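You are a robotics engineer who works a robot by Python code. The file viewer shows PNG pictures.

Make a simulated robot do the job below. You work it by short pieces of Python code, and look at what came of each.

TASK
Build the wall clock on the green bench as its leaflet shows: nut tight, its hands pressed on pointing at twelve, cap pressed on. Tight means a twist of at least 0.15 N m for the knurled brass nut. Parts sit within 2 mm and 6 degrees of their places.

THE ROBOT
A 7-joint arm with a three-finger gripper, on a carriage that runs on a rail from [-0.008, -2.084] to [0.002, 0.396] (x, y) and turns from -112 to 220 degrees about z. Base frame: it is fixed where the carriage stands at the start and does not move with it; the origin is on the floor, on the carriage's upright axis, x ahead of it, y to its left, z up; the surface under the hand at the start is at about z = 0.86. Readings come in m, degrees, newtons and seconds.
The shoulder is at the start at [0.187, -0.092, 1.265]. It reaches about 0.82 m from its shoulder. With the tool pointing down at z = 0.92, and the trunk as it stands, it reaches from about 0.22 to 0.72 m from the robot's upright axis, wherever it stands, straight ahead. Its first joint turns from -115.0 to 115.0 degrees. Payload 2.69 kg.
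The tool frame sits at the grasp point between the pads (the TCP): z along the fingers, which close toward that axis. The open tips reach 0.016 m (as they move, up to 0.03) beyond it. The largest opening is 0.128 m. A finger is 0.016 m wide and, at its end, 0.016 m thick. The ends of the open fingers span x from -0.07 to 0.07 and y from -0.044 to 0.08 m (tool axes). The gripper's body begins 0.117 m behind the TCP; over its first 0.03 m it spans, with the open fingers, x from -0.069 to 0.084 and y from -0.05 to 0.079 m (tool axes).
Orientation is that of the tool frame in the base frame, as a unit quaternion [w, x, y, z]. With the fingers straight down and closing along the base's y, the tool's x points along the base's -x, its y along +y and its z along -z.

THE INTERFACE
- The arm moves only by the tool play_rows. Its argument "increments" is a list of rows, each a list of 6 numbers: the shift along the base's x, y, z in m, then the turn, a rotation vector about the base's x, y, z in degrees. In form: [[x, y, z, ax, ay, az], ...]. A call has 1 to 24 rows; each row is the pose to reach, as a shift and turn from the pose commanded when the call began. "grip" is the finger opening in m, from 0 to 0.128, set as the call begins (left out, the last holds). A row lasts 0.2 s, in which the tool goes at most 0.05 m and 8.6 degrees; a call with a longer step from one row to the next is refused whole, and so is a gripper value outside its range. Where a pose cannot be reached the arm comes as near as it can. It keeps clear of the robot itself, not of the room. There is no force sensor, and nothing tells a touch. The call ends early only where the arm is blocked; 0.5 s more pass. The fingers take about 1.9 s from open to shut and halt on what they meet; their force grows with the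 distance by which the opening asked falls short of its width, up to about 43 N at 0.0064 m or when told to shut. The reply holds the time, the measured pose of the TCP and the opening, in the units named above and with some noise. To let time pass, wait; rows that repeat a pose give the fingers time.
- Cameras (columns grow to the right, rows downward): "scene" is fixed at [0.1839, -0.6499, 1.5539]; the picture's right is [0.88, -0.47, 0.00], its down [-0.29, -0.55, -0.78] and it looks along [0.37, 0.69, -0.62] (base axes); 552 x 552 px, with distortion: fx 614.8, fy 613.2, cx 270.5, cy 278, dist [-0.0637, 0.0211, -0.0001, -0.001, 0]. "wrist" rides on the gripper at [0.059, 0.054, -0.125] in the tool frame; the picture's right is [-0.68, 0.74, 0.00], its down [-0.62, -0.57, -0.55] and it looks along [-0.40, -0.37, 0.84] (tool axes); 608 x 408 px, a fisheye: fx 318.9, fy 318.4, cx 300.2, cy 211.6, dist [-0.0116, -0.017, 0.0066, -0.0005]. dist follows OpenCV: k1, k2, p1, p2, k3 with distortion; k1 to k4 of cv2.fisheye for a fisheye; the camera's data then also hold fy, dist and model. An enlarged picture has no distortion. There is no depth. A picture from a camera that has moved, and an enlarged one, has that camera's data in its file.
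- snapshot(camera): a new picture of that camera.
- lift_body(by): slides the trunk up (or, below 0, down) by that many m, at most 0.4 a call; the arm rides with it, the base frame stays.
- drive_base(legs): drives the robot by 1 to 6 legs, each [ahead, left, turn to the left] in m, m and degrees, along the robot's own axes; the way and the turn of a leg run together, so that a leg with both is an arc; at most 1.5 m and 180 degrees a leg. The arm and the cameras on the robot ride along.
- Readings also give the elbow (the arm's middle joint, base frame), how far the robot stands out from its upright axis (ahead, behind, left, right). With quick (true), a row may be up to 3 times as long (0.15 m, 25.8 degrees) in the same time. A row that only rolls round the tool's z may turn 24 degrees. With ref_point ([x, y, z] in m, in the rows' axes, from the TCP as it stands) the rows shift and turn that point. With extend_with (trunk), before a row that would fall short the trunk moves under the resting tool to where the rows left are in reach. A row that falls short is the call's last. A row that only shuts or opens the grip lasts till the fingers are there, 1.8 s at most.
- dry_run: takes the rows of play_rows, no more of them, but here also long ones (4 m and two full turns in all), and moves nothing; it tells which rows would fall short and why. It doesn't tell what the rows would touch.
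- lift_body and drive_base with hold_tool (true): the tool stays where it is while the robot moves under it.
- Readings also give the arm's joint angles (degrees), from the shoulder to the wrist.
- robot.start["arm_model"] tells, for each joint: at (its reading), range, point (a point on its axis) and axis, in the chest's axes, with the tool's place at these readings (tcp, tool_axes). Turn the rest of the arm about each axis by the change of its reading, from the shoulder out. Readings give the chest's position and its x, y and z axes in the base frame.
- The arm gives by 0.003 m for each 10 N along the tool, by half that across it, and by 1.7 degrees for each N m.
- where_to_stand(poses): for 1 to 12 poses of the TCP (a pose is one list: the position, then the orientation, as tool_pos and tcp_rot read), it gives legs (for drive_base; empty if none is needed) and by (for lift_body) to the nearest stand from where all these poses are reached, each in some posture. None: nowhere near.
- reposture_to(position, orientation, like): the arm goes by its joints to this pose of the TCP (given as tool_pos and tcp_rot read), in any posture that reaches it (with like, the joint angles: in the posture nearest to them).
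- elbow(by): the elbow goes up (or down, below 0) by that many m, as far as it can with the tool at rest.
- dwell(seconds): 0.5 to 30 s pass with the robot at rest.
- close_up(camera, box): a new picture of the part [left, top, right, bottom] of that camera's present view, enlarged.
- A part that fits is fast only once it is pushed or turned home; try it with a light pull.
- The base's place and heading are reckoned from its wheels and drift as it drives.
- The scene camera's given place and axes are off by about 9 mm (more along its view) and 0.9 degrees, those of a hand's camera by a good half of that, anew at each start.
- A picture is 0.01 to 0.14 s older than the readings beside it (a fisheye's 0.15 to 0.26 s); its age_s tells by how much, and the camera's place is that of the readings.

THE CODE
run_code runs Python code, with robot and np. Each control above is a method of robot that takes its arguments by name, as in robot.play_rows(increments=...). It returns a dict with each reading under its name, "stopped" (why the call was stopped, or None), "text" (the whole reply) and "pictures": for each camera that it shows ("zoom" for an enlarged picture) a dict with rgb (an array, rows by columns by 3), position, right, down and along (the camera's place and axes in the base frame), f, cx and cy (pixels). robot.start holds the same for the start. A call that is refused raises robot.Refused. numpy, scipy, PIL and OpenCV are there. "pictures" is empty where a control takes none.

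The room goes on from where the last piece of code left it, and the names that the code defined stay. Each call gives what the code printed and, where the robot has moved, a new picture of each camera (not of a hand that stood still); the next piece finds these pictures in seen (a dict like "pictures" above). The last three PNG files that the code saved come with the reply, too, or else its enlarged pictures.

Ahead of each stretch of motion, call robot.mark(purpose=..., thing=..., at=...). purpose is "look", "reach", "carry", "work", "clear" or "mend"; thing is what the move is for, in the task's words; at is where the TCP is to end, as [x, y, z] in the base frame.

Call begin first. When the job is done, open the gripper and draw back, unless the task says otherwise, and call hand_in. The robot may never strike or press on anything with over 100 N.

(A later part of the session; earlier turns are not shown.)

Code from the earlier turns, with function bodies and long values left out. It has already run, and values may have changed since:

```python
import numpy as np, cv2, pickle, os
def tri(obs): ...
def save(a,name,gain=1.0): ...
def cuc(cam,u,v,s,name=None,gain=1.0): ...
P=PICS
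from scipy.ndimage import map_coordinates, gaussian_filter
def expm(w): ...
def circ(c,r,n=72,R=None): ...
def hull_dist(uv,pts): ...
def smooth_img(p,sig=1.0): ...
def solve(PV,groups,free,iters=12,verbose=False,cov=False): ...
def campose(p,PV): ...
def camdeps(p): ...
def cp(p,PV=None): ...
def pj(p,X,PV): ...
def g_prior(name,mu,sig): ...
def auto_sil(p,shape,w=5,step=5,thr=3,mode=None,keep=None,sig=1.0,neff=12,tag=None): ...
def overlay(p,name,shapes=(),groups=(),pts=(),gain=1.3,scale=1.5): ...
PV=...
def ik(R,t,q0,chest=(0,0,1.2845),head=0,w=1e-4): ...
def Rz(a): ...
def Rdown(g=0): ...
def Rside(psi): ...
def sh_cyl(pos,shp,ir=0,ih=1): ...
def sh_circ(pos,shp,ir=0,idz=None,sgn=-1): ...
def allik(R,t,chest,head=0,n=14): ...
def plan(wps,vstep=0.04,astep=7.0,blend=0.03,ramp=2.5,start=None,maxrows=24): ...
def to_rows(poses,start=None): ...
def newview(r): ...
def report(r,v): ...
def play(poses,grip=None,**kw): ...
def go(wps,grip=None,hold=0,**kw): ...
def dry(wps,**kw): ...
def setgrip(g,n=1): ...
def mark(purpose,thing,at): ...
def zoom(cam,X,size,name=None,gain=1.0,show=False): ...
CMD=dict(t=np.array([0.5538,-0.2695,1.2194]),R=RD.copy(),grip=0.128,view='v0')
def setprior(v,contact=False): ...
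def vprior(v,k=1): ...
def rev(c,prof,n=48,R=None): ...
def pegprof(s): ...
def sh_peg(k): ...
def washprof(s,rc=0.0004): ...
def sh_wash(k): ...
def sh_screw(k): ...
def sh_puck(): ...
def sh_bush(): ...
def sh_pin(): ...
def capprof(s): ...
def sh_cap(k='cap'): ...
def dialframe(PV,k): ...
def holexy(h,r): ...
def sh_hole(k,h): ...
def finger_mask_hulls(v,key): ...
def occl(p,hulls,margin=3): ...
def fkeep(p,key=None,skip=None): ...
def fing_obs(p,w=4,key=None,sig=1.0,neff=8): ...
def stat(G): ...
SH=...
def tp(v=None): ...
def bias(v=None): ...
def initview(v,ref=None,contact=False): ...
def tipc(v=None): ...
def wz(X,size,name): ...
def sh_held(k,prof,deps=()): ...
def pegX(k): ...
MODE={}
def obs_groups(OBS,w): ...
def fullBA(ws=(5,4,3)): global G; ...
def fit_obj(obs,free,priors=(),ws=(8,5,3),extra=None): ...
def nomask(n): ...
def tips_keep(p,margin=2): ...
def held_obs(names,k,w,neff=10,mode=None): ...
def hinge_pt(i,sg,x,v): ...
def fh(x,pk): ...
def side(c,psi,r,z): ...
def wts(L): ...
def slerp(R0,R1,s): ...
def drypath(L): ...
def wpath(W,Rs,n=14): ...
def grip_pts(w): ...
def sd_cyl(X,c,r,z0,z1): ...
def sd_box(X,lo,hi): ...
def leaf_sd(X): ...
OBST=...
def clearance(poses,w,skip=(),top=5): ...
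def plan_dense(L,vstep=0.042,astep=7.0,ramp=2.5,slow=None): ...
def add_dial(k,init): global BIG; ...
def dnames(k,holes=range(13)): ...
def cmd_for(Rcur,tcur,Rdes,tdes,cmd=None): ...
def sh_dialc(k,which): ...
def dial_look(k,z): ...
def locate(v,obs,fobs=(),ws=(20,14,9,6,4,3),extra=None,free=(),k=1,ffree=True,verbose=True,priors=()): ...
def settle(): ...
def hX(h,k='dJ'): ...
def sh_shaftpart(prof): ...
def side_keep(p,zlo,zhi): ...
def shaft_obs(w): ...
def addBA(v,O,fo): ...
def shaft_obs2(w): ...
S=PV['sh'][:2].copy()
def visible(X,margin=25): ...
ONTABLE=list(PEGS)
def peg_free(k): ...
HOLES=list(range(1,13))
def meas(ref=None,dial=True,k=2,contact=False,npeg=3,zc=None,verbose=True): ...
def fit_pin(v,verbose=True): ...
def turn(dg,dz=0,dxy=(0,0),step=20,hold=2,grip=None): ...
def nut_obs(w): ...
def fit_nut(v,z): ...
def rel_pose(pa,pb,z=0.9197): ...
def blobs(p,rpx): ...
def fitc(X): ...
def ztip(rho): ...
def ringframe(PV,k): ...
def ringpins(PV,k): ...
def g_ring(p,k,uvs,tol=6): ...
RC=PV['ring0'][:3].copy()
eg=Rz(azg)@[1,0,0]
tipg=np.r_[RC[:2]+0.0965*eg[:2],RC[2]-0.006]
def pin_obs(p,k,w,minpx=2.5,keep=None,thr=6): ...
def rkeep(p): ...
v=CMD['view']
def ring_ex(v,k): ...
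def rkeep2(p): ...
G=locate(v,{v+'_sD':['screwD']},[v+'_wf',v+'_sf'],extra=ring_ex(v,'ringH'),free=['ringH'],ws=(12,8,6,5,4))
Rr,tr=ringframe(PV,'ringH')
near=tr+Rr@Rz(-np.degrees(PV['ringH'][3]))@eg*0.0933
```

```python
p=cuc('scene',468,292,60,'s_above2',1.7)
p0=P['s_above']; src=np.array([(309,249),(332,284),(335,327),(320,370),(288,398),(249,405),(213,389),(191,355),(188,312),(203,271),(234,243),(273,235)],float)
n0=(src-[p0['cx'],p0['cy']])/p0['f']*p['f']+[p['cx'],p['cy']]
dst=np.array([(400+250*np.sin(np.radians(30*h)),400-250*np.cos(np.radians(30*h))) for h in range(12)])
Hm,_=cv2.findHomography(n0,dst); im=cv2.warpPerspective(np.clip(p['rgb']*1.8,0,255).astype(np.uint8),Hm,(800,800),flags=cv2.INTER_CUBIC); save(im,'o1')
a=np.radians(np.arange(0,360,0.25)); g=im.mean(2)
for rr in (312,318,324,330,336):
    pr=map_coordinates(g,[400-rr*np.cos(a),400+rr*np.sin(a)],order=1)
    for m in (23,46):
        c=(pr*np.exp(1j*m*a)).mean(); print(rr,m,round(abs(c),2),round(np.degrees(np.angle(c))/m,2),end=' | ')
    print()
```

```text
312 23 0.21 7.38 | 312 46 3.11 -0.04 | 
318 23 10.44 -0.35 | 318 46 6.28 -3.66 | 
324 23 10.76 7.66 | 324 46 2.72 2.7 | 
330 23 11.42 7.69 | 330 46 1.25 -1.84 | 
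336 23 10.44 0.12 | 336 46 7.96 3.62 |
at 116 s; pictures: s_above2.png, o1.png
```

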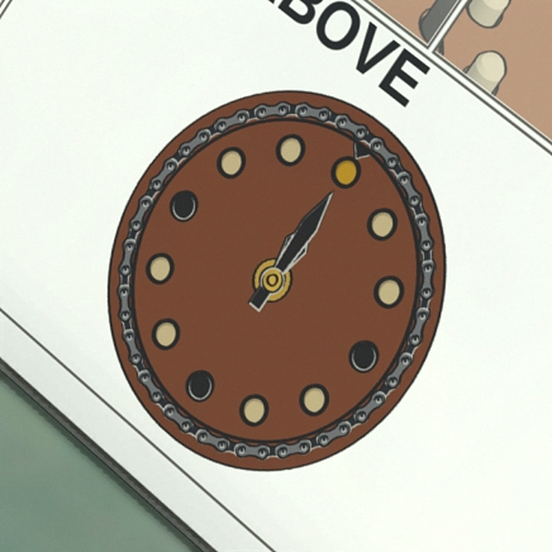

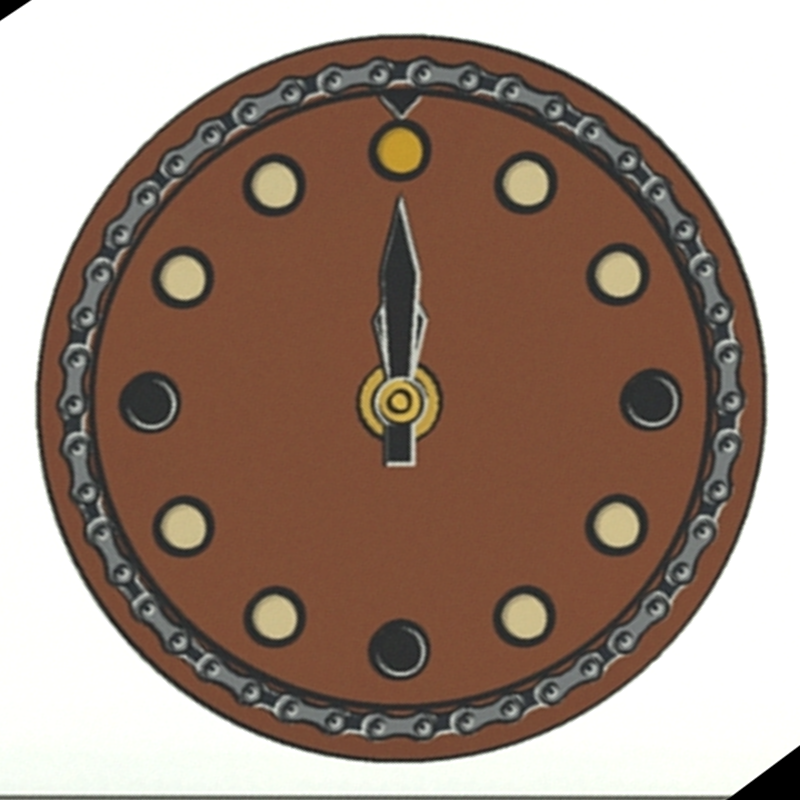

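```python
Xp=ringpins(PV,'ringH'); mid=(Xp+np.roll(Xp,-1,0))/2; g=P[v+'_sr']['rgb'].mean(2); u_=pj(P[v+'_sr'],mid,PV)
br=map_coordinates(g,[u_[:,1],u_[:,0]],order=1); azm=(np.degrees(PV['ringH'][3])+(np.arange(46)+0.5)*360/46+180)%360-180
print([(round(a,1),int(b)) for a,b in zip(azm,br) if abs(a)<25])
inner=[a for a,b in zip(azm,br) if abs(a)<12 and b<np.median(br)]; a_in=min(inner,key=abs); dyaw=np.degrees(PV['dJ'][3])-a_in; print(inner,dyaw)
DJ=PV['dJ'].copy()
Rr,tr=ringframe(PV,'ringH')
hv=cmd_for(Rr,tr,Rz(dyaw)@Rr,[DJ[0],DJ[1],0.936])
wp=[(CMD['t']+[0,0,0.068],None,0.025),(hv[0]+[0,0,0.036],hv[1],0.035),(hv[0],hv[1],0.012)]
ps=plan(wp,blend=[0.02,0.025]); print(len(ps),drypath(ps+[(hv[0]-[0,0,0.013],hv[1])]))
for t,R in ps:
    D=R@CMD['R'].T; X=(Xp-CMD['t'])@D.T+t; X=np.vstack([X,X-[0,0,0.009]]); print(round((min(OBST['shaft'](X).min(),sd_cyl(X,S,0.012,0.9,0.931).min())-0.004)*1000),round((OBST['dial'](X).min())*1000),end='; ')
```

```text
[(np.float64(7.8), 76), (np.float64(15.6), 33), (np.float64(23.4), 78), (np.float64(-23.5), 84), (np.float64(-15.7), 31), (np.float64(-7.9), 82), (np.float64(-0.1), 31)]
[np.float64(-0.06344335993117056)] -1.1794733803108808
15 every row is in reach
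136 48; 136 48; 136 53; 133 61; 102 48; 71 46; 42 45; 17 44; 22 44; 51 43; 76 36; 79 26; 77 15; 76 8; 76 6;
at 116 s; pictures: scene, wrist
```

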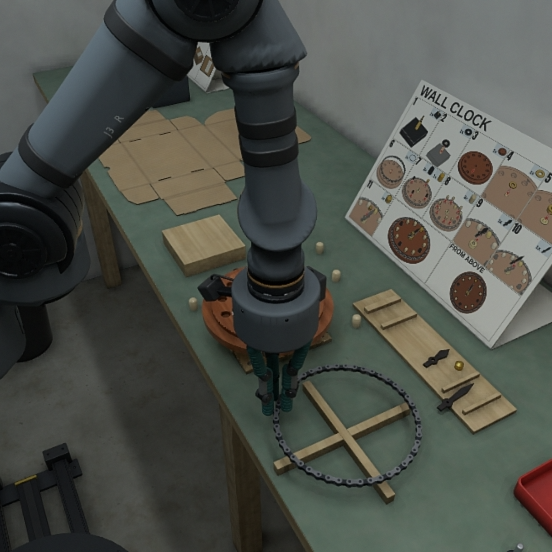

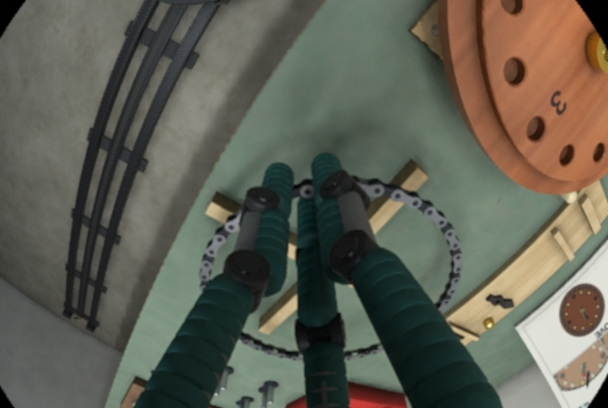

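```python
r=play(ps+[ps[-1]]*2)
v=CMD['view']; initview(v,'v61')
zoom('scene',[S[0],S[1],0.925],0.25,v+'_sr',1.6,True); zoom('scene',tipc(),0.09,v+'_sf')
wz(np.r_[S,0.93]+0.03*eg,0.19,'ring'); wz(tipc(),0.08,'wf')
for k in ('c7','k3','c5'):
    if visible(pegX(k)) and peg_free(k): wz(pegX(k),0.08,k)
PV['ringH2']=PV['ringH'].copy(); PV['ringH2'][:3]=[DJ[0],DJ[1],0.936]; PV['ringH2'][3]+=np.radians(dyaw)
O={v+'_'+k:[k] for k in ('c7','k3','c5') if v+'_'+k in P}; print(O)
O[v+'_sr']=['dJh%d'%h for h in (1,2,3,4,5,6,12,11)]
G=locate(v,O,[v+'_wf',v+'_sf'],extra=ring_ex(v,'ringH2'),free=['ringH2','dJ'],priors=[g_prior('dJ',DJ,[0.0003,0.0003,0.00005,0.01,0.0005,0.0005])],ws=(14,10,8,6,5,4))
print(PV['ringH2'],np.degrees(PV['ringH2'][3:]),PV['dJ'],(PV['ringH2'][:2]-PV['dJ'][:2])*1000)
overlay(P[v+'_ring'],'o1',[SH['dJin']],G,pts=ringpins(PV,'ringH2'))
```

```text
v62 t=119.4 stop: None cmd [0.4354 0.0757 0.9608] read-cmd [ 1.5 -0.5 -0.5] cam-cmd [ 0.2  1.2 -0.2] rot [ 0.14 -0.36 -0.08] w 0.014 q [1.2, -21.0, 26.7, 144.2, -2.4, 10.2, 31.5] chest [0.0013, -0.0005, 1.2241]
{'v62_c7': ['c7'], 'v62_k3': ['k3'], 'v62_c5': ['c5']}
v62 bias [ 0.45  0.72 -0.83] [ 0.1  -0.17  0.02] sd [0.05 0.09 0.1 ] f [0.0147 0.0282 0.0202] tip [0.436  0.0764 0.9317]
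  mad c7:87/0.4 k3:92/0.5 c5:101/0.3 dJh1:22/0.2 dJh2:22/0.2 dJh3:21/0.2 dJh4:19/0.2 dJh5:17/0.1 dJh6:22/0.2 dJh12:21/0.2 dJh11:20/0.2 0:29/0.5 1:4/1.5 2:37/0.3 0:5/0.7 1:52/0.4 2:50/0.4 scene:84/0.2 wrist:34/0.1
[0.5051 0.0092 0.9357 0.0446 0.0226 0.0159] [2.5555 1.2951 0.9082] [ 0.5054  0.0095  0.9189 -0.0216  0.0004  0.0006] [-0.2229 -0.3229]
at 119 s; pictures: scene, wrist, v62_sr.png, o1.png
```

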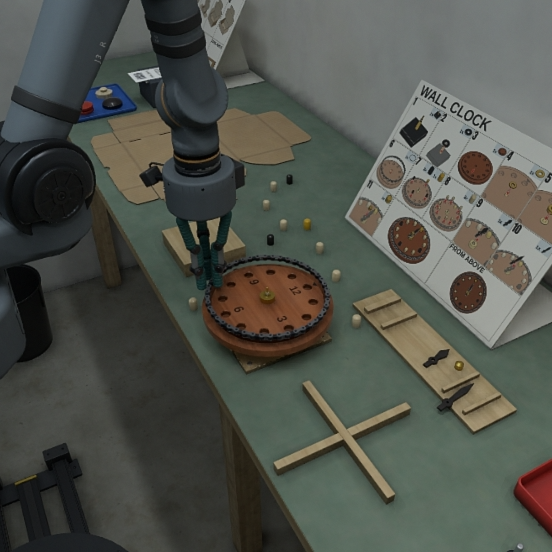

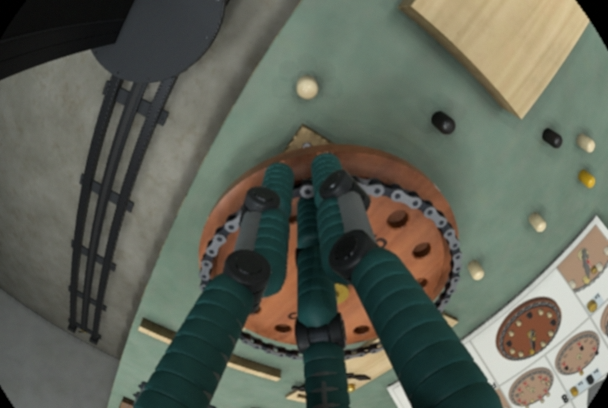

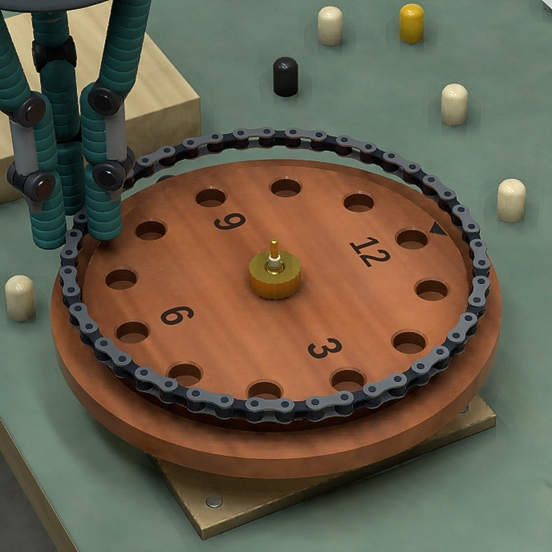

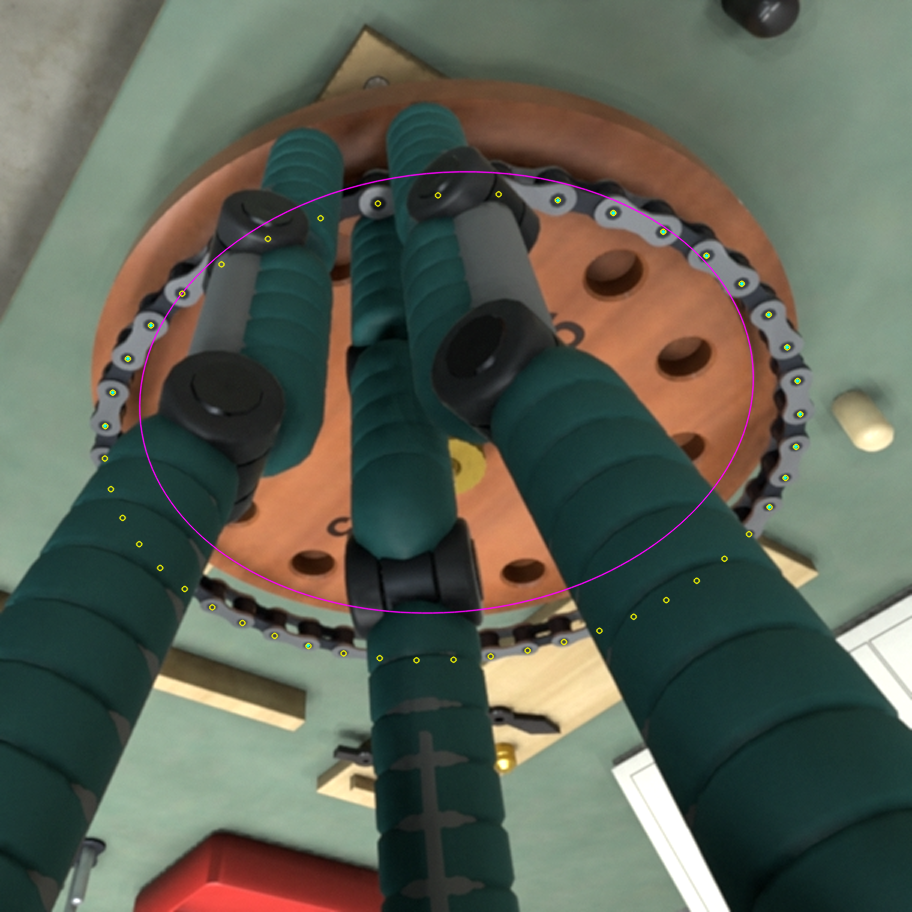

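```python
c0=CMD['t'].copy()
r=go([(c0+[0.0003,0.0001,-0.003],None,0.004),(c0+[0.0003,0.0001,-0.0112],None,0.003)],blend=0.001,ramp=1,hold=2)
v=CMD['view']; initview(v,'v62')
zoom('scene',[S[0],S[1],0.92],0.25,v+'_sr',1.6,True); zoom('scene',tipc(),0.09,v+'_sf',1.6,True)
wz(np.r_[S,0.92]+0.03*eg,0.19,'ring'); wz(tipc(),0.08,'wf')
for k in ('c7','k3'): wz(pegX(k),0.08,k)
PV['ringH3']=PV['ringH2']+[0.0003,0.0001,-0.0112,0,0,0]
O={v+'_'+k:[k] for k in ('c7','k3')}; O[v+'_sr']=['dJh%d'%h for h in (1,2,6,12,11,10)]
G=locate(v,O,[v+'_wf',v+'_sf'],extra=ring_ex(v,'ringH3'),free=['ringH3','dJ'],priors=[g_prior('dJ',DJ,[0.0003,0.0003,0.00005,0.01,0.0005,0.0005])],ws=(12,8,6,5,4))
print(PV['ringH3'],np.degrees(PV['ringH3'][3:]),PV['dJ'],(PV['ringH3'][:2]-PV['dJ'][:2])*1000)
```

```text
v63 t=120.9 stop: None cmd [0.4357 0.0758 0.9496] read-cmd [0.4 0.8 0.6] cam-cmd [-0.7  1.5 -0.6] rot [ 0.05 -0.36 -0.02] w 0.014 q [1.1, -21.0, 29.4, 144.5, -1.7, 6.8, 32.6] chest [0.0014, -0.0006, 1.2241]
v63 bias [-0.47  0.85 -0.6 ] [ 0.18 -0.19  0.01] sd [0.06 0.08 0.1 ] f [0.0146 0.0283 0.0208] tip [0.4353 0.0767 0.9207]
  mad c7:87/0.5 k3:92/0.6 dJh1:22/0.2 dJh2:22/0.1 dJh6:22/0.2 dJh12:21/0.2 dJh11:20/0.2 dJh10:20/0.3 0:29/0.4 1:4/1.3 2:37/0.4 0:7/1.8 1:49/0.4 2:49/0.6 scene:84/0.1 wrist:34/0.1
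[0.5046 0.0094 0.9245 0.0441 0.0239 0.016 ] [2.5278 1.3673 0.9178] [ 0.5054  0.0095  0.9189 -0.0215  0.0004  0.0007] [-0.8108 -0.0917]
at 121 s; pictures: scene, wrist, v63_sr.png, v63_sf.png
```

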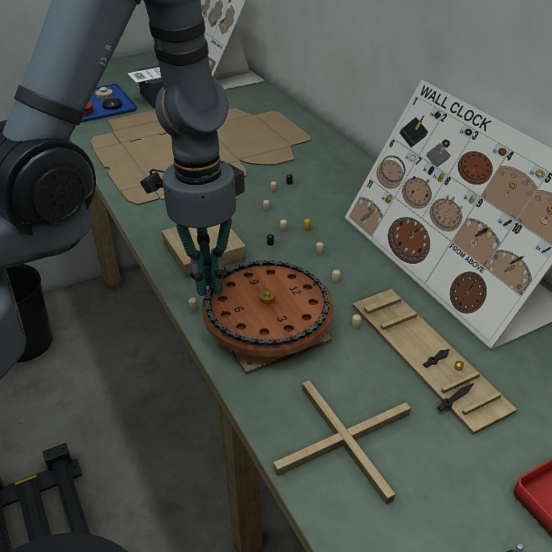

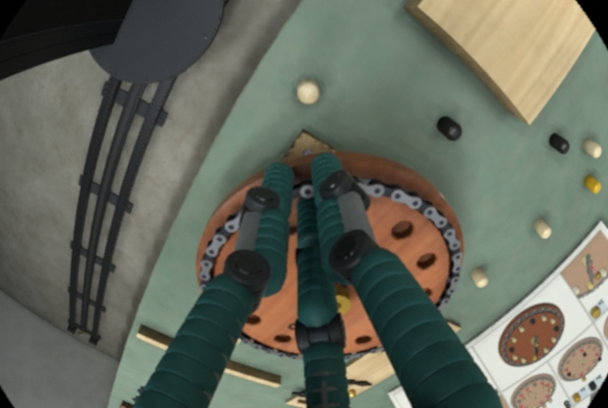

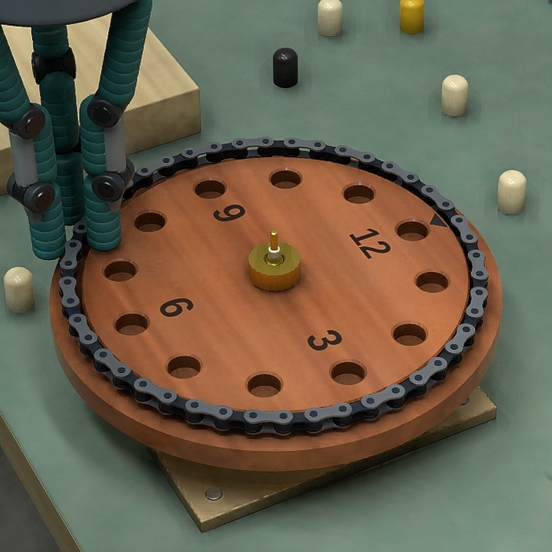

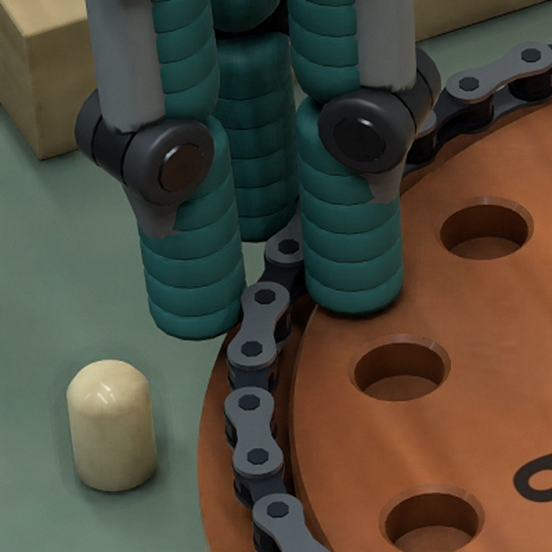

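```python
mark('clear','chain ring',CMD['t']+[0,0,0.04])
r=setgrip(0.023,3)
v=CMD['view']; initview(v,'v63')
zoom('scene',[S[0],S[1],0.92],0.25,v+'_sr',1.6,True); zoom('scene',tipc(),0.09,v+'_sf',1.6,True)
wz(np.r_[S,0.92]+0.03*eg,0.19,'ring'); wz(tipc(),0.08,'wf')
for k in ('c7','k3'): wz(pegX(k),0.08,k)
PV['ringJ']=np.array([0.505,0.0094,0.9212,0.0441,0,0])
O={v+'_'+k:[k] for k in ('c7','k3')}; O[v+'_sr']=['dJh%d'%h for h in (1,2,3,4,6,12,11,10)]
G=locate(v,O,[v+'_wf',v+'_sf'],extra=ring_ex(v,'ringJ'),free=['ringJ','dJ'],priors=[g_prior('dJ',DJ,[0.0003,0.0003,0.00005,0.01,0.0005,0.0005])],ws=(12,8,6,5,4))
print(PV['ringJ'],np.degrees(PV['ringJ'][3:]),PV['dJ'],(PV['ringJ'][:2]-PV['dJ'][:2])*1000)
```

```text
v64 t=121.9 stop: None cmd [0.4357 0.0758 0.9496] read-cmd [0.4 1.1 0.9] cam-cmd [-0.5  1.7 -0.2] rot [ 0.05 -0.41  0.01] w 0.0235 q [1.0, -20.9, 29.4, 144.4, -1.8, 6.8, 32.7] chest [0.0012, -0.0005, 1.2241]
v64 bias [-0.28  1.28 -0.45] [ 0.1  -0.2   0.03] sd [0.05 0.08 0.1 ] f [0.0195 0.0293 0.0221] tip [0.4356 0.0771 0.9198]
  mad c7:87/0.6 k3:92/0.5 dJh1:22/0.2 dJh2:22/0.2 dJh3:23/0.2 dJh4:23/0.1 dJh6:22/0.2 dJh12:21/0.2 dJh11:20/0.2 dJh10:20/0.2 0:28/0.2 1:29/0.5 2:38/0.4 0:36/0.3 1:54/0.4 2:54/0.6 scene:84/0.1 wrist:26/0.1
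[0.5048 0.0103 0.92   0.0416 0.0003 0.0002] [2.383  0.0152 0.0091] [ 0.5054  0.0095  0.9189 -0.0209  0.0004  0.0006] [-0.5939  0.771 ]
at 122 s; pictures: scene, wrist, v64_sr.png, v64_sf.png
```

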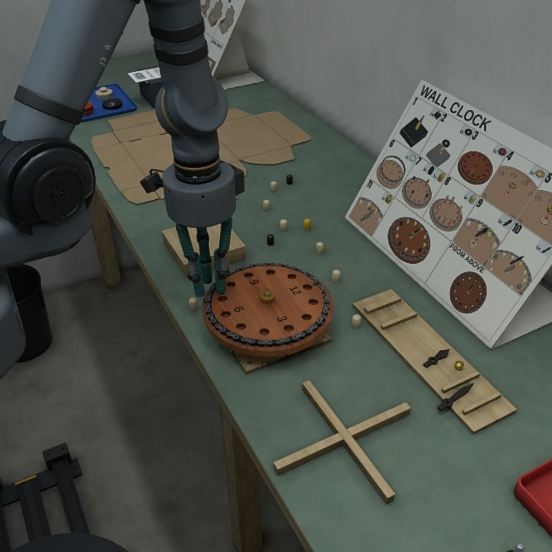

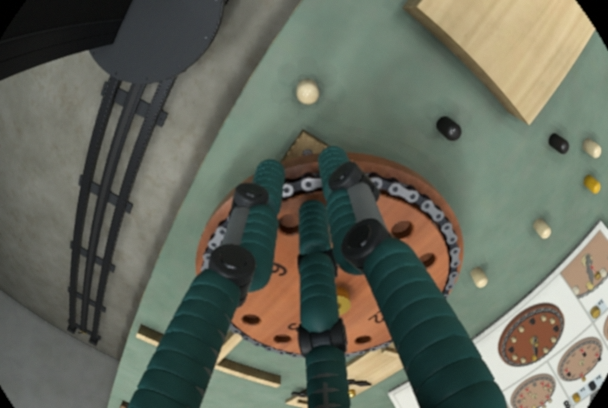

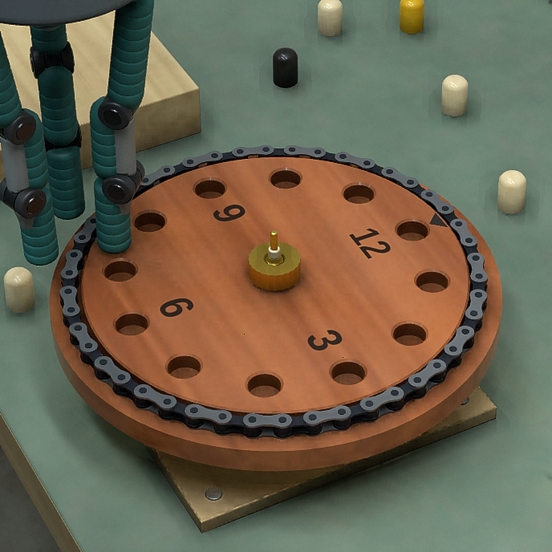

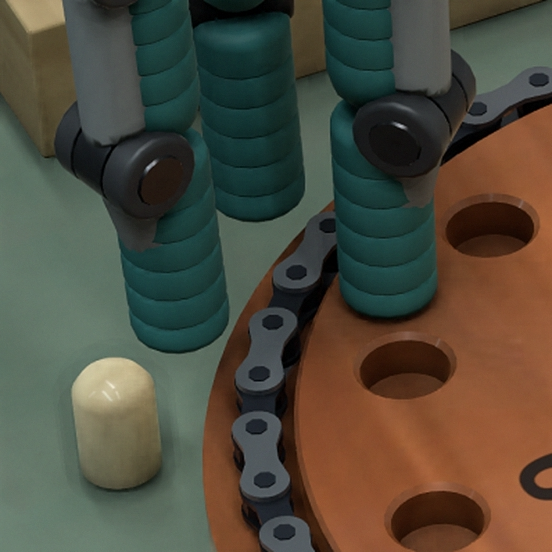

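```python
lib7=r'''
INHOLE={}
def pegtop(h): return hX(h)+[0,0,0.013]
def peg_hulls(): return [rev(hX(h),[(0.0075,0),(0.0075,0.0135)],12) for h in INHOLE]
def sh_pegH(k):
    def fn(PV):
        d=PV[k]; return rev(d[:3],pegprof(PV['pegS']),36,expm([d[3],d[4],0]))
    return fn,[k]
def andk(*fs): return lambda pts,N:np.all([f(pts,N) for f in fs],0)
def body_hull(v):
    R,t=tp(v); return [rev([0,0,0],[(0.058,-0.11),(0.058,-0.2)],16)@R.T+t,rev([0,0,0],[(0.055,-0.2),(0.06,-0.33)],16)@R.T+t,np.array([[0.063+a,0.058+b,-0.135+c] for a in(-.025,.025) for b in(-.025,.025) for c in(-.025,.025)])@R.T+t]
def meas_dial(ref=None,contact=False,k=2,verbose=True,wsize=0.17):
    v=CMD['view']; initview(v,ref,contact); tc=tipc(v)
    zoom('scene',tc+[0,0,0.0],0.085,v+'_sf'); wz(tc+[0,0,-0.003],0.06,'wf')
    zoom('scene',[S[0],S[1],0.915],0.24,v+'_sd'); wz(np.r_[0.7*tc[:2]+0.3*S,0.92],wsize,'d')
    ps_,pw=P[v+'_sd'],P[v+'_d']
    ks=andk(fkeep(ps_),occl(ps_,peg_hulls()+body_hull(v)+[rev(tc,[(0.009,-0.013),(0.009,0.01)],12)],3)); kw=andk(fkeep(pw),occl(pw,peg_hulls(),3))
    hs_=[h for h in HOLES if h not in INHOLE and ks(pj(ps_,circ(hX(h),0.0075,8),PV),None).all()]
    def ex(w):
        return [pin_obs(ps_,'ringJ',min(w,4),keep=ks),pin_obs(pw,'ringJ',min(w,12),keep=kw),
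                auto_sil(ps_,SH['dJout'],w=min(w,4),step=8,thr=2,keep=andk(ks,lambda pts,N:N[:,1]>-0.3),sig=0.7,neff=12,tag=('s','out')),
                auto_sil(pw,SH['dJall'],w=w,step=8,thr=2,mode=(-0.8,0.6,0.3),keep=kw,sig=1.0,neff=8,tag=('w','all'))]
    d0=PV['dJ'].copy(); r0=PV['ringJ'].copy()
    pri=[g_prior('dJ',[d0[0],d0[1],0.9190,d0[3],0.0003,0.0005],[0.001,0.001,0.0001,0.03,0.001,0.001]),g_prior('ringJ',[r0[0],r0[1],0.9201,r0[3],0.0003,0.0003],[0.001,0.001,0.0001,0.03,0.001,0.001])]
    G=locate(v,{v+'_sd':['dJh%d'%h for h in hs_]},[v+'_wf',v+'_sf'],extra=ex,free=['dJ','ringJ'],priors=pri,k=k,verbose=False,ws=(16,12,8,5,4))
    b=bias(v); PV['dJ_'+v]=PV['dJ'].copy()
    if verbose: print(v,'tip',tipc(v),'bias',(b[0]*1000).round(2),b[1].round(2),'dial',PV['dJ'][:3],np.degrees(PV['dJ'][3:]).round(2),'ring',((PV['ringJ']-PV['dJ'])[:2]*1000).round(1),'|',' '.join('%s:%d/%.1f'%(g['tag'][-1],len(g['pts']),np.median(abs(g['f'](PV)))) for g in G if not str(g['tag'][-1]).startswith('dJh')))
    return v
PMODE={'k':(0.7,0.5,0.3),'c':(-0.2,-0.6,-0.7),'g':(-0.3,-0.8,0.6)}
def fit_peg(v,name,below,zmin=None,ksd=1.0,hull=None):
    R,t=tp(v); n=-R[:,2]; k='pg_'+v
    PV[k]=np.r_[tipc(v)-below*n,-n[1],n[0]]; SH[k]=sh_pegH(k); p0=PV[k].copy()
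    for w in (9,6,4,3):
        G=[]
        for nm in (v+'_wf',v+'_sf'):
            p=P[nm]; kp=tips_keep(p,3)
            if zmin is not None:
                Hh=pj(p,rev(np.r_[PV[k][:2],zmin],[(0.0072,0.001),(0.0072,0.02)]),PV); kp=andk(kp,lambda pts,N,Hh=Hh:hull_dist(Hh,pts)<0)
            G.append(auto_sil(p,SH[k],w=w,step=3,thr=2,mode=PMODE[name[0]],keep=kp,sig=0.8,neff=10,tag=(nm[-2:],'peg')))
        G=[g for g in G if g]
        for g in G: g['c']=max(1.5,w/2)
        def cen(PV):
            d=PV[k]; c=d[:3]+expm([d[3],d[4],0])@[0,0,0.014]; return (R.T@(c-t))[:2]/(0.0002*ksd)
        c,sd=solve(PV,G+[g_prior(k,p0,[0.002,0.002,0.002,0.04,0.04]),dict(f=cen,deps=[k])],[k],5,cov=True)
    d=PV[k]; print('  peg bottom',d[:3],'tilt',np.degrees(d[3:]).round(1),'below tips %.1f'%((tipc(v)-d[:3])@n*1000),'sd',(sd[k][:3]*1000).round(2),' '.join('%s:%d/%.1f'%(g['tag'][0],len(g['pts']),np.median(abs(g['f'](PV)))) for g in G))
    a=overlay(P[v+'_wf'],None,[SH[k]],G,gain=1.3,scale=1); b=overlay(P[v+'_sf'],None,[SH[k]],G,gain=1.6,scale=608/552)
    save(np.hstack([a,b[:608,:608]]),'o1')
    return d
def meas_peg(name,ref=None,k=2):
    v=CMD['view']; initview(v,ref); tc=tipc(v)
    zoom('scene',tc+[0,0,0.003],0.085,v+'_sf'); wz(tc+[0,0,0.002],0.06,'wf')
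    ks=tips_keep(P[v+'_wf'],3)
    L=sorted([k_ for k_ in ONTABLE if k_!=name and visible(pegX(k_)) and peg_free(k_)],key=lambda k_:np.linalg.norm(pegX(k_)-tc))[:2]
    O={}
    for k_ in L: wz(pegX(k_),0.08,k_); O[v+'_'+k_]=[k_]
    G=locate(v,O,[v+'_wf',v+'_sf'],extra=lambda w:[auto_sil(P[v+'_wf'],SH[name],w=w,step=3,thr=2,mode=MODE[name],keep=ks,sig=1.0,neff=12,tag=('w',name))],k=k,verbose=False)
    b=bias(v); print(v,'tip',tipc(v),'bias',(b[0]*1000).round(2),b[1].round(2),'tip-peg',((tipc(v)-np.r_[PV[name][:2],PV['ztab'][0]])*1000).round(1),'|',' '.join('%s:%d/%.1f'%(g['tag'][-1],len(g['pts']),np.median(abs(g['f'](PV)))) for g in G))
    a=overlay(P[v+'_wf'],None,[SH[name]],G,gain=1.3,scale=1); b=overlay(P[v+'_sf'],None,[SH[name]],G,gain=1.6,scale=608/552)
    save(np.hstack([a,b[:608,:608]]),'o1')
    return v
def arc(p1,R1,zsafe,v1=0.03,v2=0.025,astep=8):
    p0=CMD['t']; d=np.r_[(p1-p0)[:2],0]; L=np.linalg.norm(d)
    a=np.r_[p0[:2],max(zsafe,p0[2]+0.012)]; b=np.r_[p1[:2],max(zsafe,p1[2]+0.012)]
    return plan([(a,None,v1),(b,R1,0.045),(p1,R1,v2)],blend=[min(0.03,0.55*(a[2]-p0[2])),min(0.03,0.55*(b[2]-p1[2]))],astep=astep,ramp=2)
'''
open('lib7.py','w').write(lib7); exec(lib7)
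OBST['dial']=lambda X:sd_cyl(X,S,0.1033,0.899,0.9205); OBST['nut']=lambda X:sd_cyl(X,S,0.012,0.9,0.931)
S=np.array([0.505,0.0092])
ZT=ztip(0.0147); print(ZT)
tg=np.r_[PV['k3'][:2],0.8598+0.0103+0.0283]-[0,0.0006,-0.0004]
ps=arc(tg,Rdown(-4),0.975); print(len(ps),clearance(ps,0.023,skip=('k3',)),drypath(ps))
mark('reach','black peg',tg)
r=play(ps+[ps[-1]]*2)
v=meas_peg('k3','v64')
```

```text
0.028736604150844322
8 [('dial', 6.8, 0), ('table', 9.7, 7), ('riser', 18.0, 7), ('puck', 21.5, 0), ('c8', 30.0, 6)] every row is in reach
v65 t=124.0 stop: None cmd [0.5146 0.1482 0.8988] read-cmd [-0.9 -0.6  0.2] cam-cmd [-1.1 -0.  -0. ] rot [ 0.12 -0.25 -0.13] w 0.0235 q [-4.4, -20.2, 46.9, 118.5, -4.2, 16.9, 24.5] chest [0.0011, -0.0005, 1.2241]
v65 tip [0.5136 0.1491 0.8686] bias [-0.96  1.01 -0.9 ] [-0.14 -0.07 -0.15] tip-peg [-0.9  0.3  8.9] | c7:85/0.5 k2:100/1.2 0:26/0.5 1:38/0.5 2:34/0.4 0:21/0.4 1:8/1.5 2:9/1.2 k3:154/0.9
at 124 s; pictures: scene, wrist, o1.png
```

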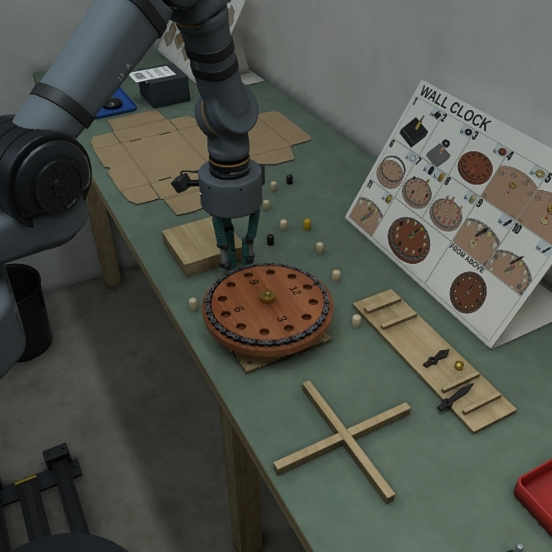

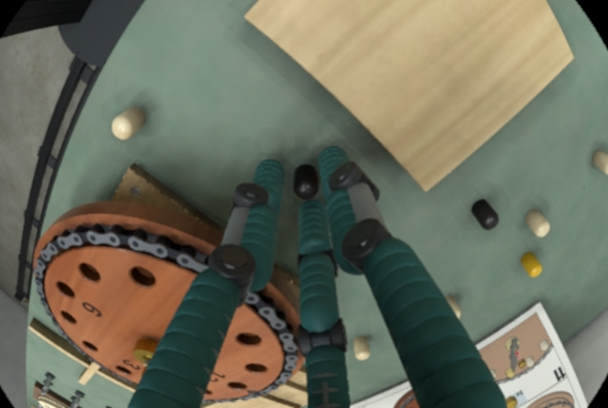

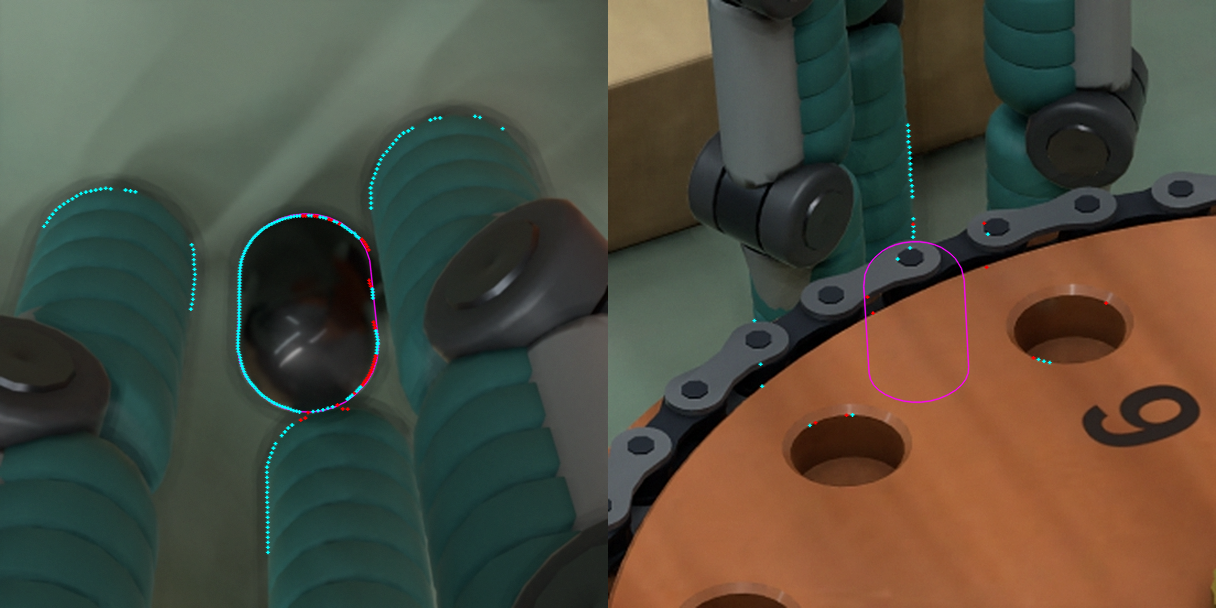

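```python
ONTABLE.remove('k3'); OBST.pop('k3')
r=setgrip(0.005)
h=9; BIAS=np.array([-0.0003,0.0007,-0.0005])
tg=np.r_[hX(h)[:2],0.9235+0.0100+0.0283]-BIAS
ps=arc(tg,Rdown(-15),0.978,v2=0.015); print(len(ps),clearance(ps,0.014,top=3),drypath(ps))
mark('carry','black peg',tg-[0,0,0.012])
r=play(ps+[ps[-1]]*2)
v=meas_dial('v65'); d=fit_peg(v,'k3',0.010); print('off',((d[:3]-hX(h))*1000).round(2))
```

```text
v66 t=125.0 stop: None cmd [0.5146 0.1482 0.8988] read-cmd [ 0.2 -0.3 -0.3] cam-cmd [ 0.3 -0.2 -0.7] rot [ 0.07 -0.22 -0.12] w 0.0131 q [-4.3, -20.1, 46.9, 118.3, -4.2, 17.0, 24.3] chest [0.0012, -0.0005, 1.2241]
7 [('dial', 13.0, 6), ('table', 17.7, 0), ('riser', 23.9, 0)] every row is in reach
v67 t=127.0 stop: None cmd [0.5072 0.08   0.9623] read-cmd [ 1.2  1.3 -1. ] cam-cmd [ 0.9  1.4 -0.5] rot [-0.23 -0.25  0.12] w 0.0131 q [0.8, -16.8, 33.0, 125.8, -6.6, 24.7, 24.9] chest [0.0012, -0.0003, 1.2241]
v67 tip [0.5074 0.0807 0.9336] bias [ 0.17  0.79 -0.48] [-0.07 -0.15  0.28] dial [0.5054 0.0094 0.919 ] [-1.21  0.02  0.02] ring [-0.7  0.7] | 0:41/0.4 2:52/0.3 0:4/1.6 1:61/0.5 2:59/0.3 scene:84/0.1 wrist:32/0.2 out:86/0.1 all:86/0.2
  peg bottom [0.5073 0.0806 0.9241] tilt [-1.2  1. ] below tips 9.5 sd [0.12 0.12 0.08] wf:31/0.3 sf:7/2.4
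off [0.35 0.06 5.05]
at 127 s; pictures: scene, wrist, o1.png
```

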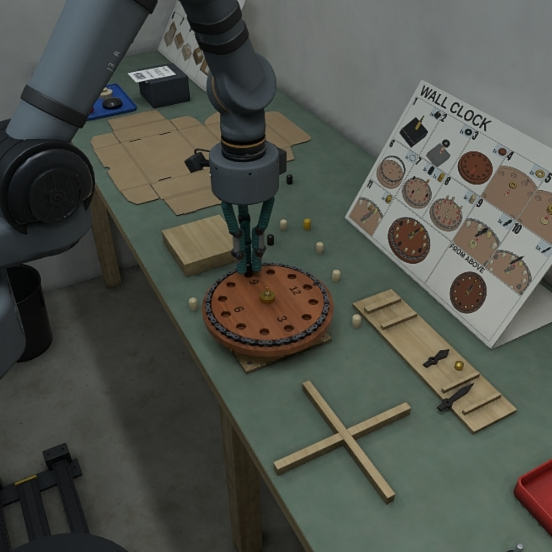

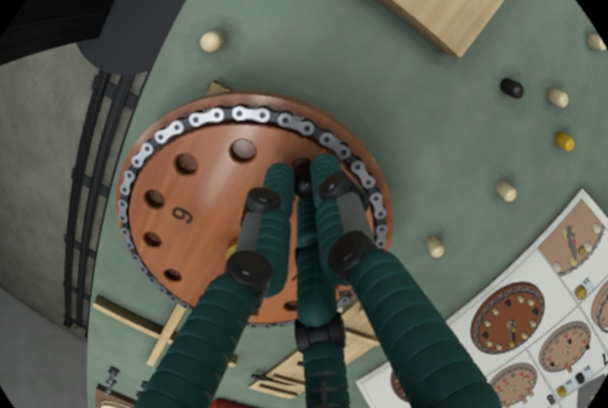

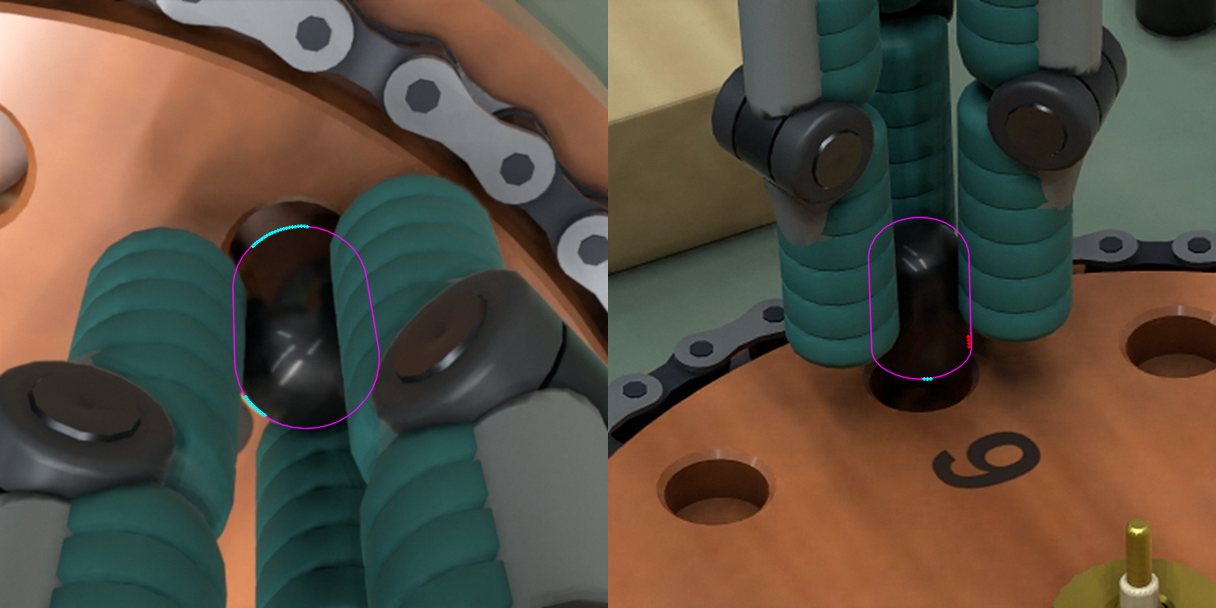

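```python
p=P['v67_sf']; 
for dz in (0.005,0.006,0.007,0.008): print(dz,pj(p,circ(hX(8)-[0,0,dz],0.0072),PV)[:,1].min()*608/552,end='; ')
print('rim',pj(p,circ(hX(8),0.0072),PV)[:,1].min()*608/552)
c0=CMD['t'].copy(); dxy=np.array([-0.0004,-0.0001,0])
r=go([(c0+dxy+[0,0,-0.003],None,0.004),(c0+dxy+[0,0,-0.0143],None,0.004)],blend=0.001,ramp=1,hold=2)
v=meas_dial(None,contact=True); d=fit_peg(v,'k3',0.0095,zmin=0.9197); print('off',((d[:3]-hX(h))*1000).round(2))
```

```text
0.005 486.21000383659594; 0.006 491.7256018029382; 0.007 497.2342858512938; 0.008 502.7360689736325; rim 458.5278482261124
v68 t=128.5 stop: None cmd [0.5068 0.0799 0.948 ] read-cmd [0.9 0.9 2.1] cam-cmd [-0.7  1.2  2.4] rot [-0.22 -0.1   0.14] w 0.0131 q [0.8, -16.7, 35.1, 126.0, -5.9, 21.9, 25.6] chest [-0.0008, 0.0011, 1.2251]
v68 tip [0.5071 0.0805 0.9217] bias [0.33 0.71 1.94] [-0.03 -0.02  0.22] dial [0.5054 0.0095 0.919 ] [-1.18 -0.07  0.04] ring [-0.6  0.8] | 0:41/0.4 2:52/0.3 0:4/1.2 1:59/0.3 2:57/0.2 scene:82/0.2 wrist:34/0.1 out:85/0.2 all:90/0.1
  peg bottom [0.5071 0.0806 0.9117] tilt [-0.2  0.2] below tips 10.1 sd [0.56 0.53 0.4 ] wf:10/0.1
off [ 0.25 -0.13 -7.26]
at 129 s; pictures: scene, wrist, o1.png
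```

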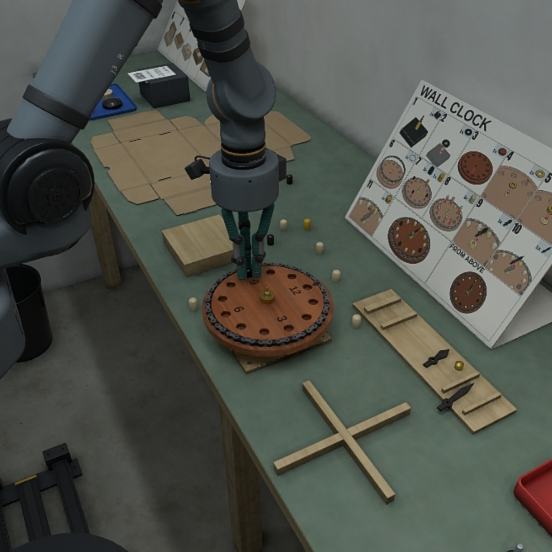

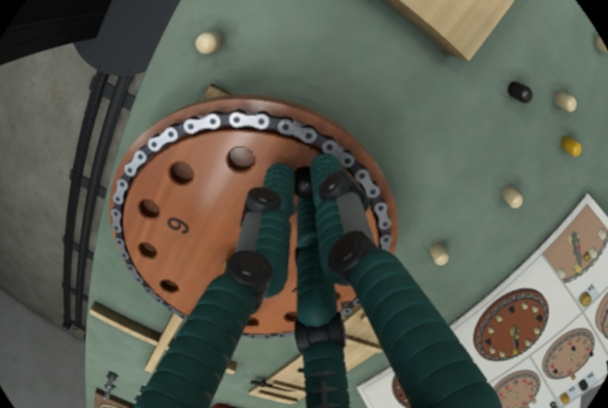

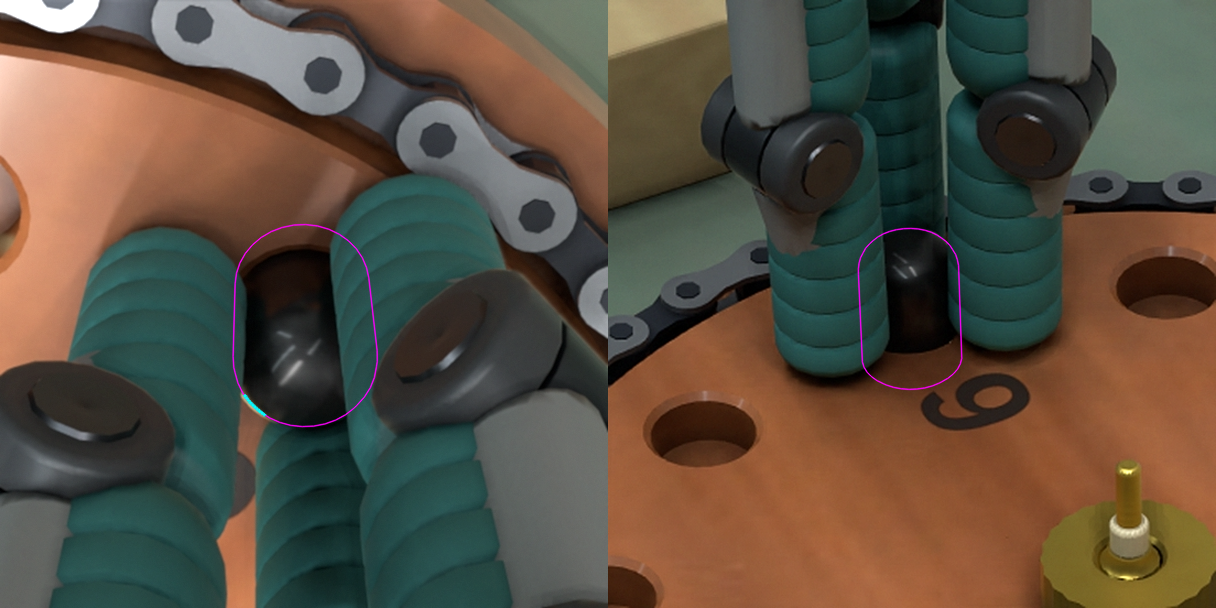

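```python
mark('work','black peg',CMD['t']+[0,0,0.0044])
r=go([(CMD['t']+[0,0,0.0044],None)],vstep=0.003,ramp=0.7,hold=3)
v=meas_dial(None,contact=False); d=fit_peg(v,'k3',0.0098,zmin=0.9197); print('off',((d[:3]-hX(h))*1000).round(2))
```

```text
v69 t=129.8 stop: None cmd [0.5068 0.0799 0.9524] read-cmd [ 1.1  0.  -1.4] cam-cmd [-0.2  1.  -1.2] rot [-0.25 -0.17  0.01] w 0.0131 q [0.8, -16.7, 34.8, 126.0, -6.0, 22.3, 25.5] chest [-0.0001, -0.0, 1.2244]
v69 tip [0.5071 0.0804 0.9229] bias [ 0.35  0.66 -1.34] [-0.15  0.07  0.22] dial [0.5054 0.0093 0.919 ] [-1.21  0.01  0.02] ring [-0.6  0.8] | 0:41/0.4 2:52/0.3 0:4/1.4 1:58/0.2 2:57/0.2 scene:82/0.1 wrist:30/0.1 out:86/0.1 all:88/0.1
  peg bottom [0.5071 0.0804 0.9128] tilt [-0.2  0.2] below tips 10.1 sd [0.56 0.53 0.4 ] wf:10/0.1
off [ 0.22 -0.08 -6.27]
at 130 s; pictures: scene, wrist, o1.png
```

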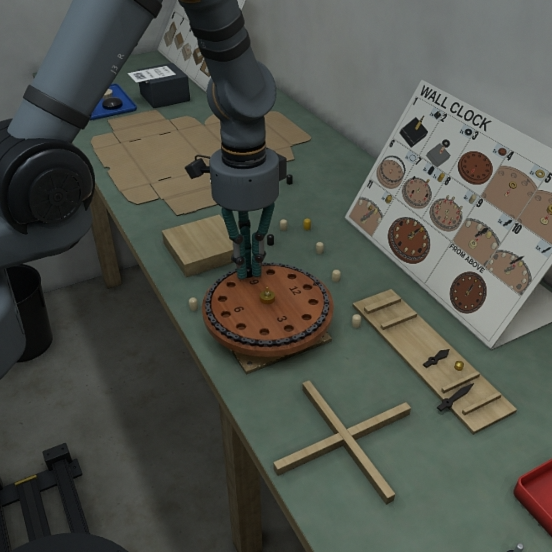

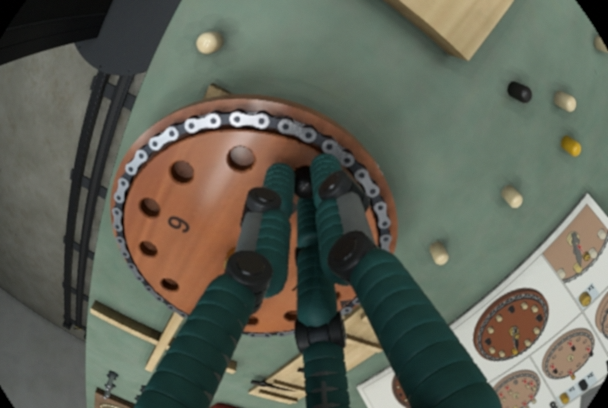

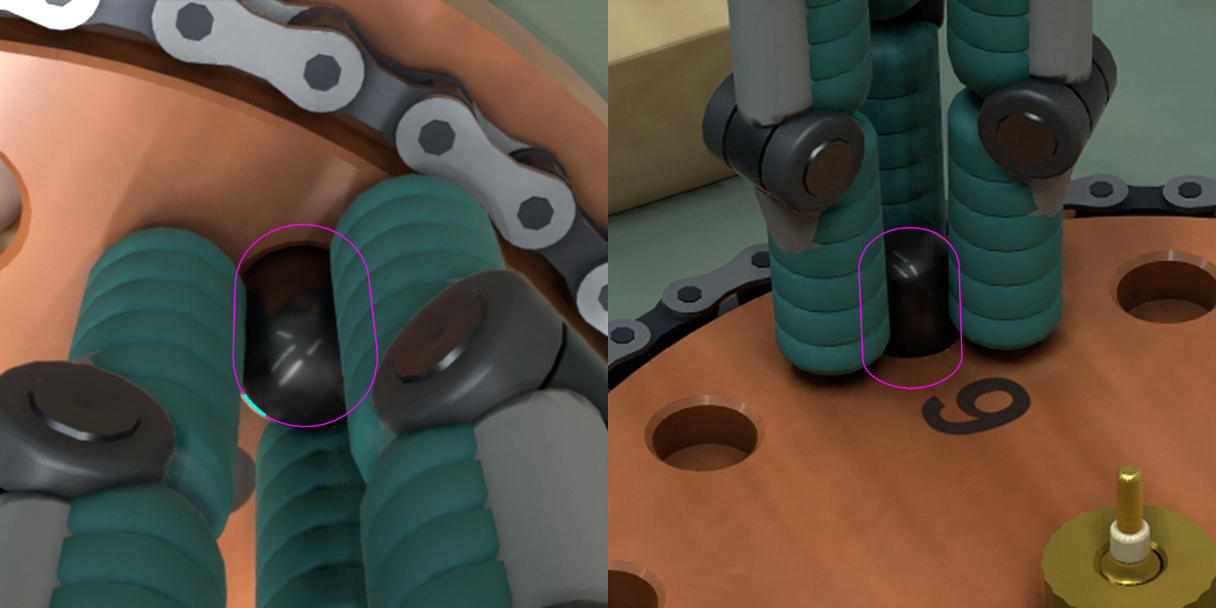

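```python
r=go([(np.r_[CMD['t'][:2],0.944],None)],vstep=0.004,ramp=0.7,hold=3)
v=meas_dial(None,contact=True,k=3); d=fit_peg(v,'k3',0.0098,zmin=0.9197); print('off',((d[:3]-hX(h))*1000).round(2))
```

```text
v70 t=131.1 stop: None cmd [0.5068 0.0799 0.944 ] read-cmd [0.4 0.3 5.8] cam-cmd [1.2 0.9 5.5] rot [-0.14 -0.45  0.22] w 0.0131 q [0.9, -16.8, 35.4, 126.2, -5.6, 21.2, 25.6] chest [-0.0015, 0.0008, 1.2243]
v70 tip [0.507  0.0807 0.92  ] bias [0.15 0.77 4.28] [ 0.05 -0.15  0.33] dial [0.5054 0.0096 0.919 ] [-1.18 -0.09  0.04] ring [-0.6  0.8] | 0:41/0.7 2:52/0.5 0:6/2.0 1:53/0.5 2:50/0.4 scene:82/0.2 wrist:30/0.1 out:85/0.3 all:89/0.1
  peg bottom [0.507  0.0806 0.9113] tilt [-0.1  0.1] below tips 8.7 sd [0.56 0.53 0.41] wf:9/0.1
off [ 0.11 -0.11 -7.56]
at 131 s; pictures: scene, wrist, o1.png
```

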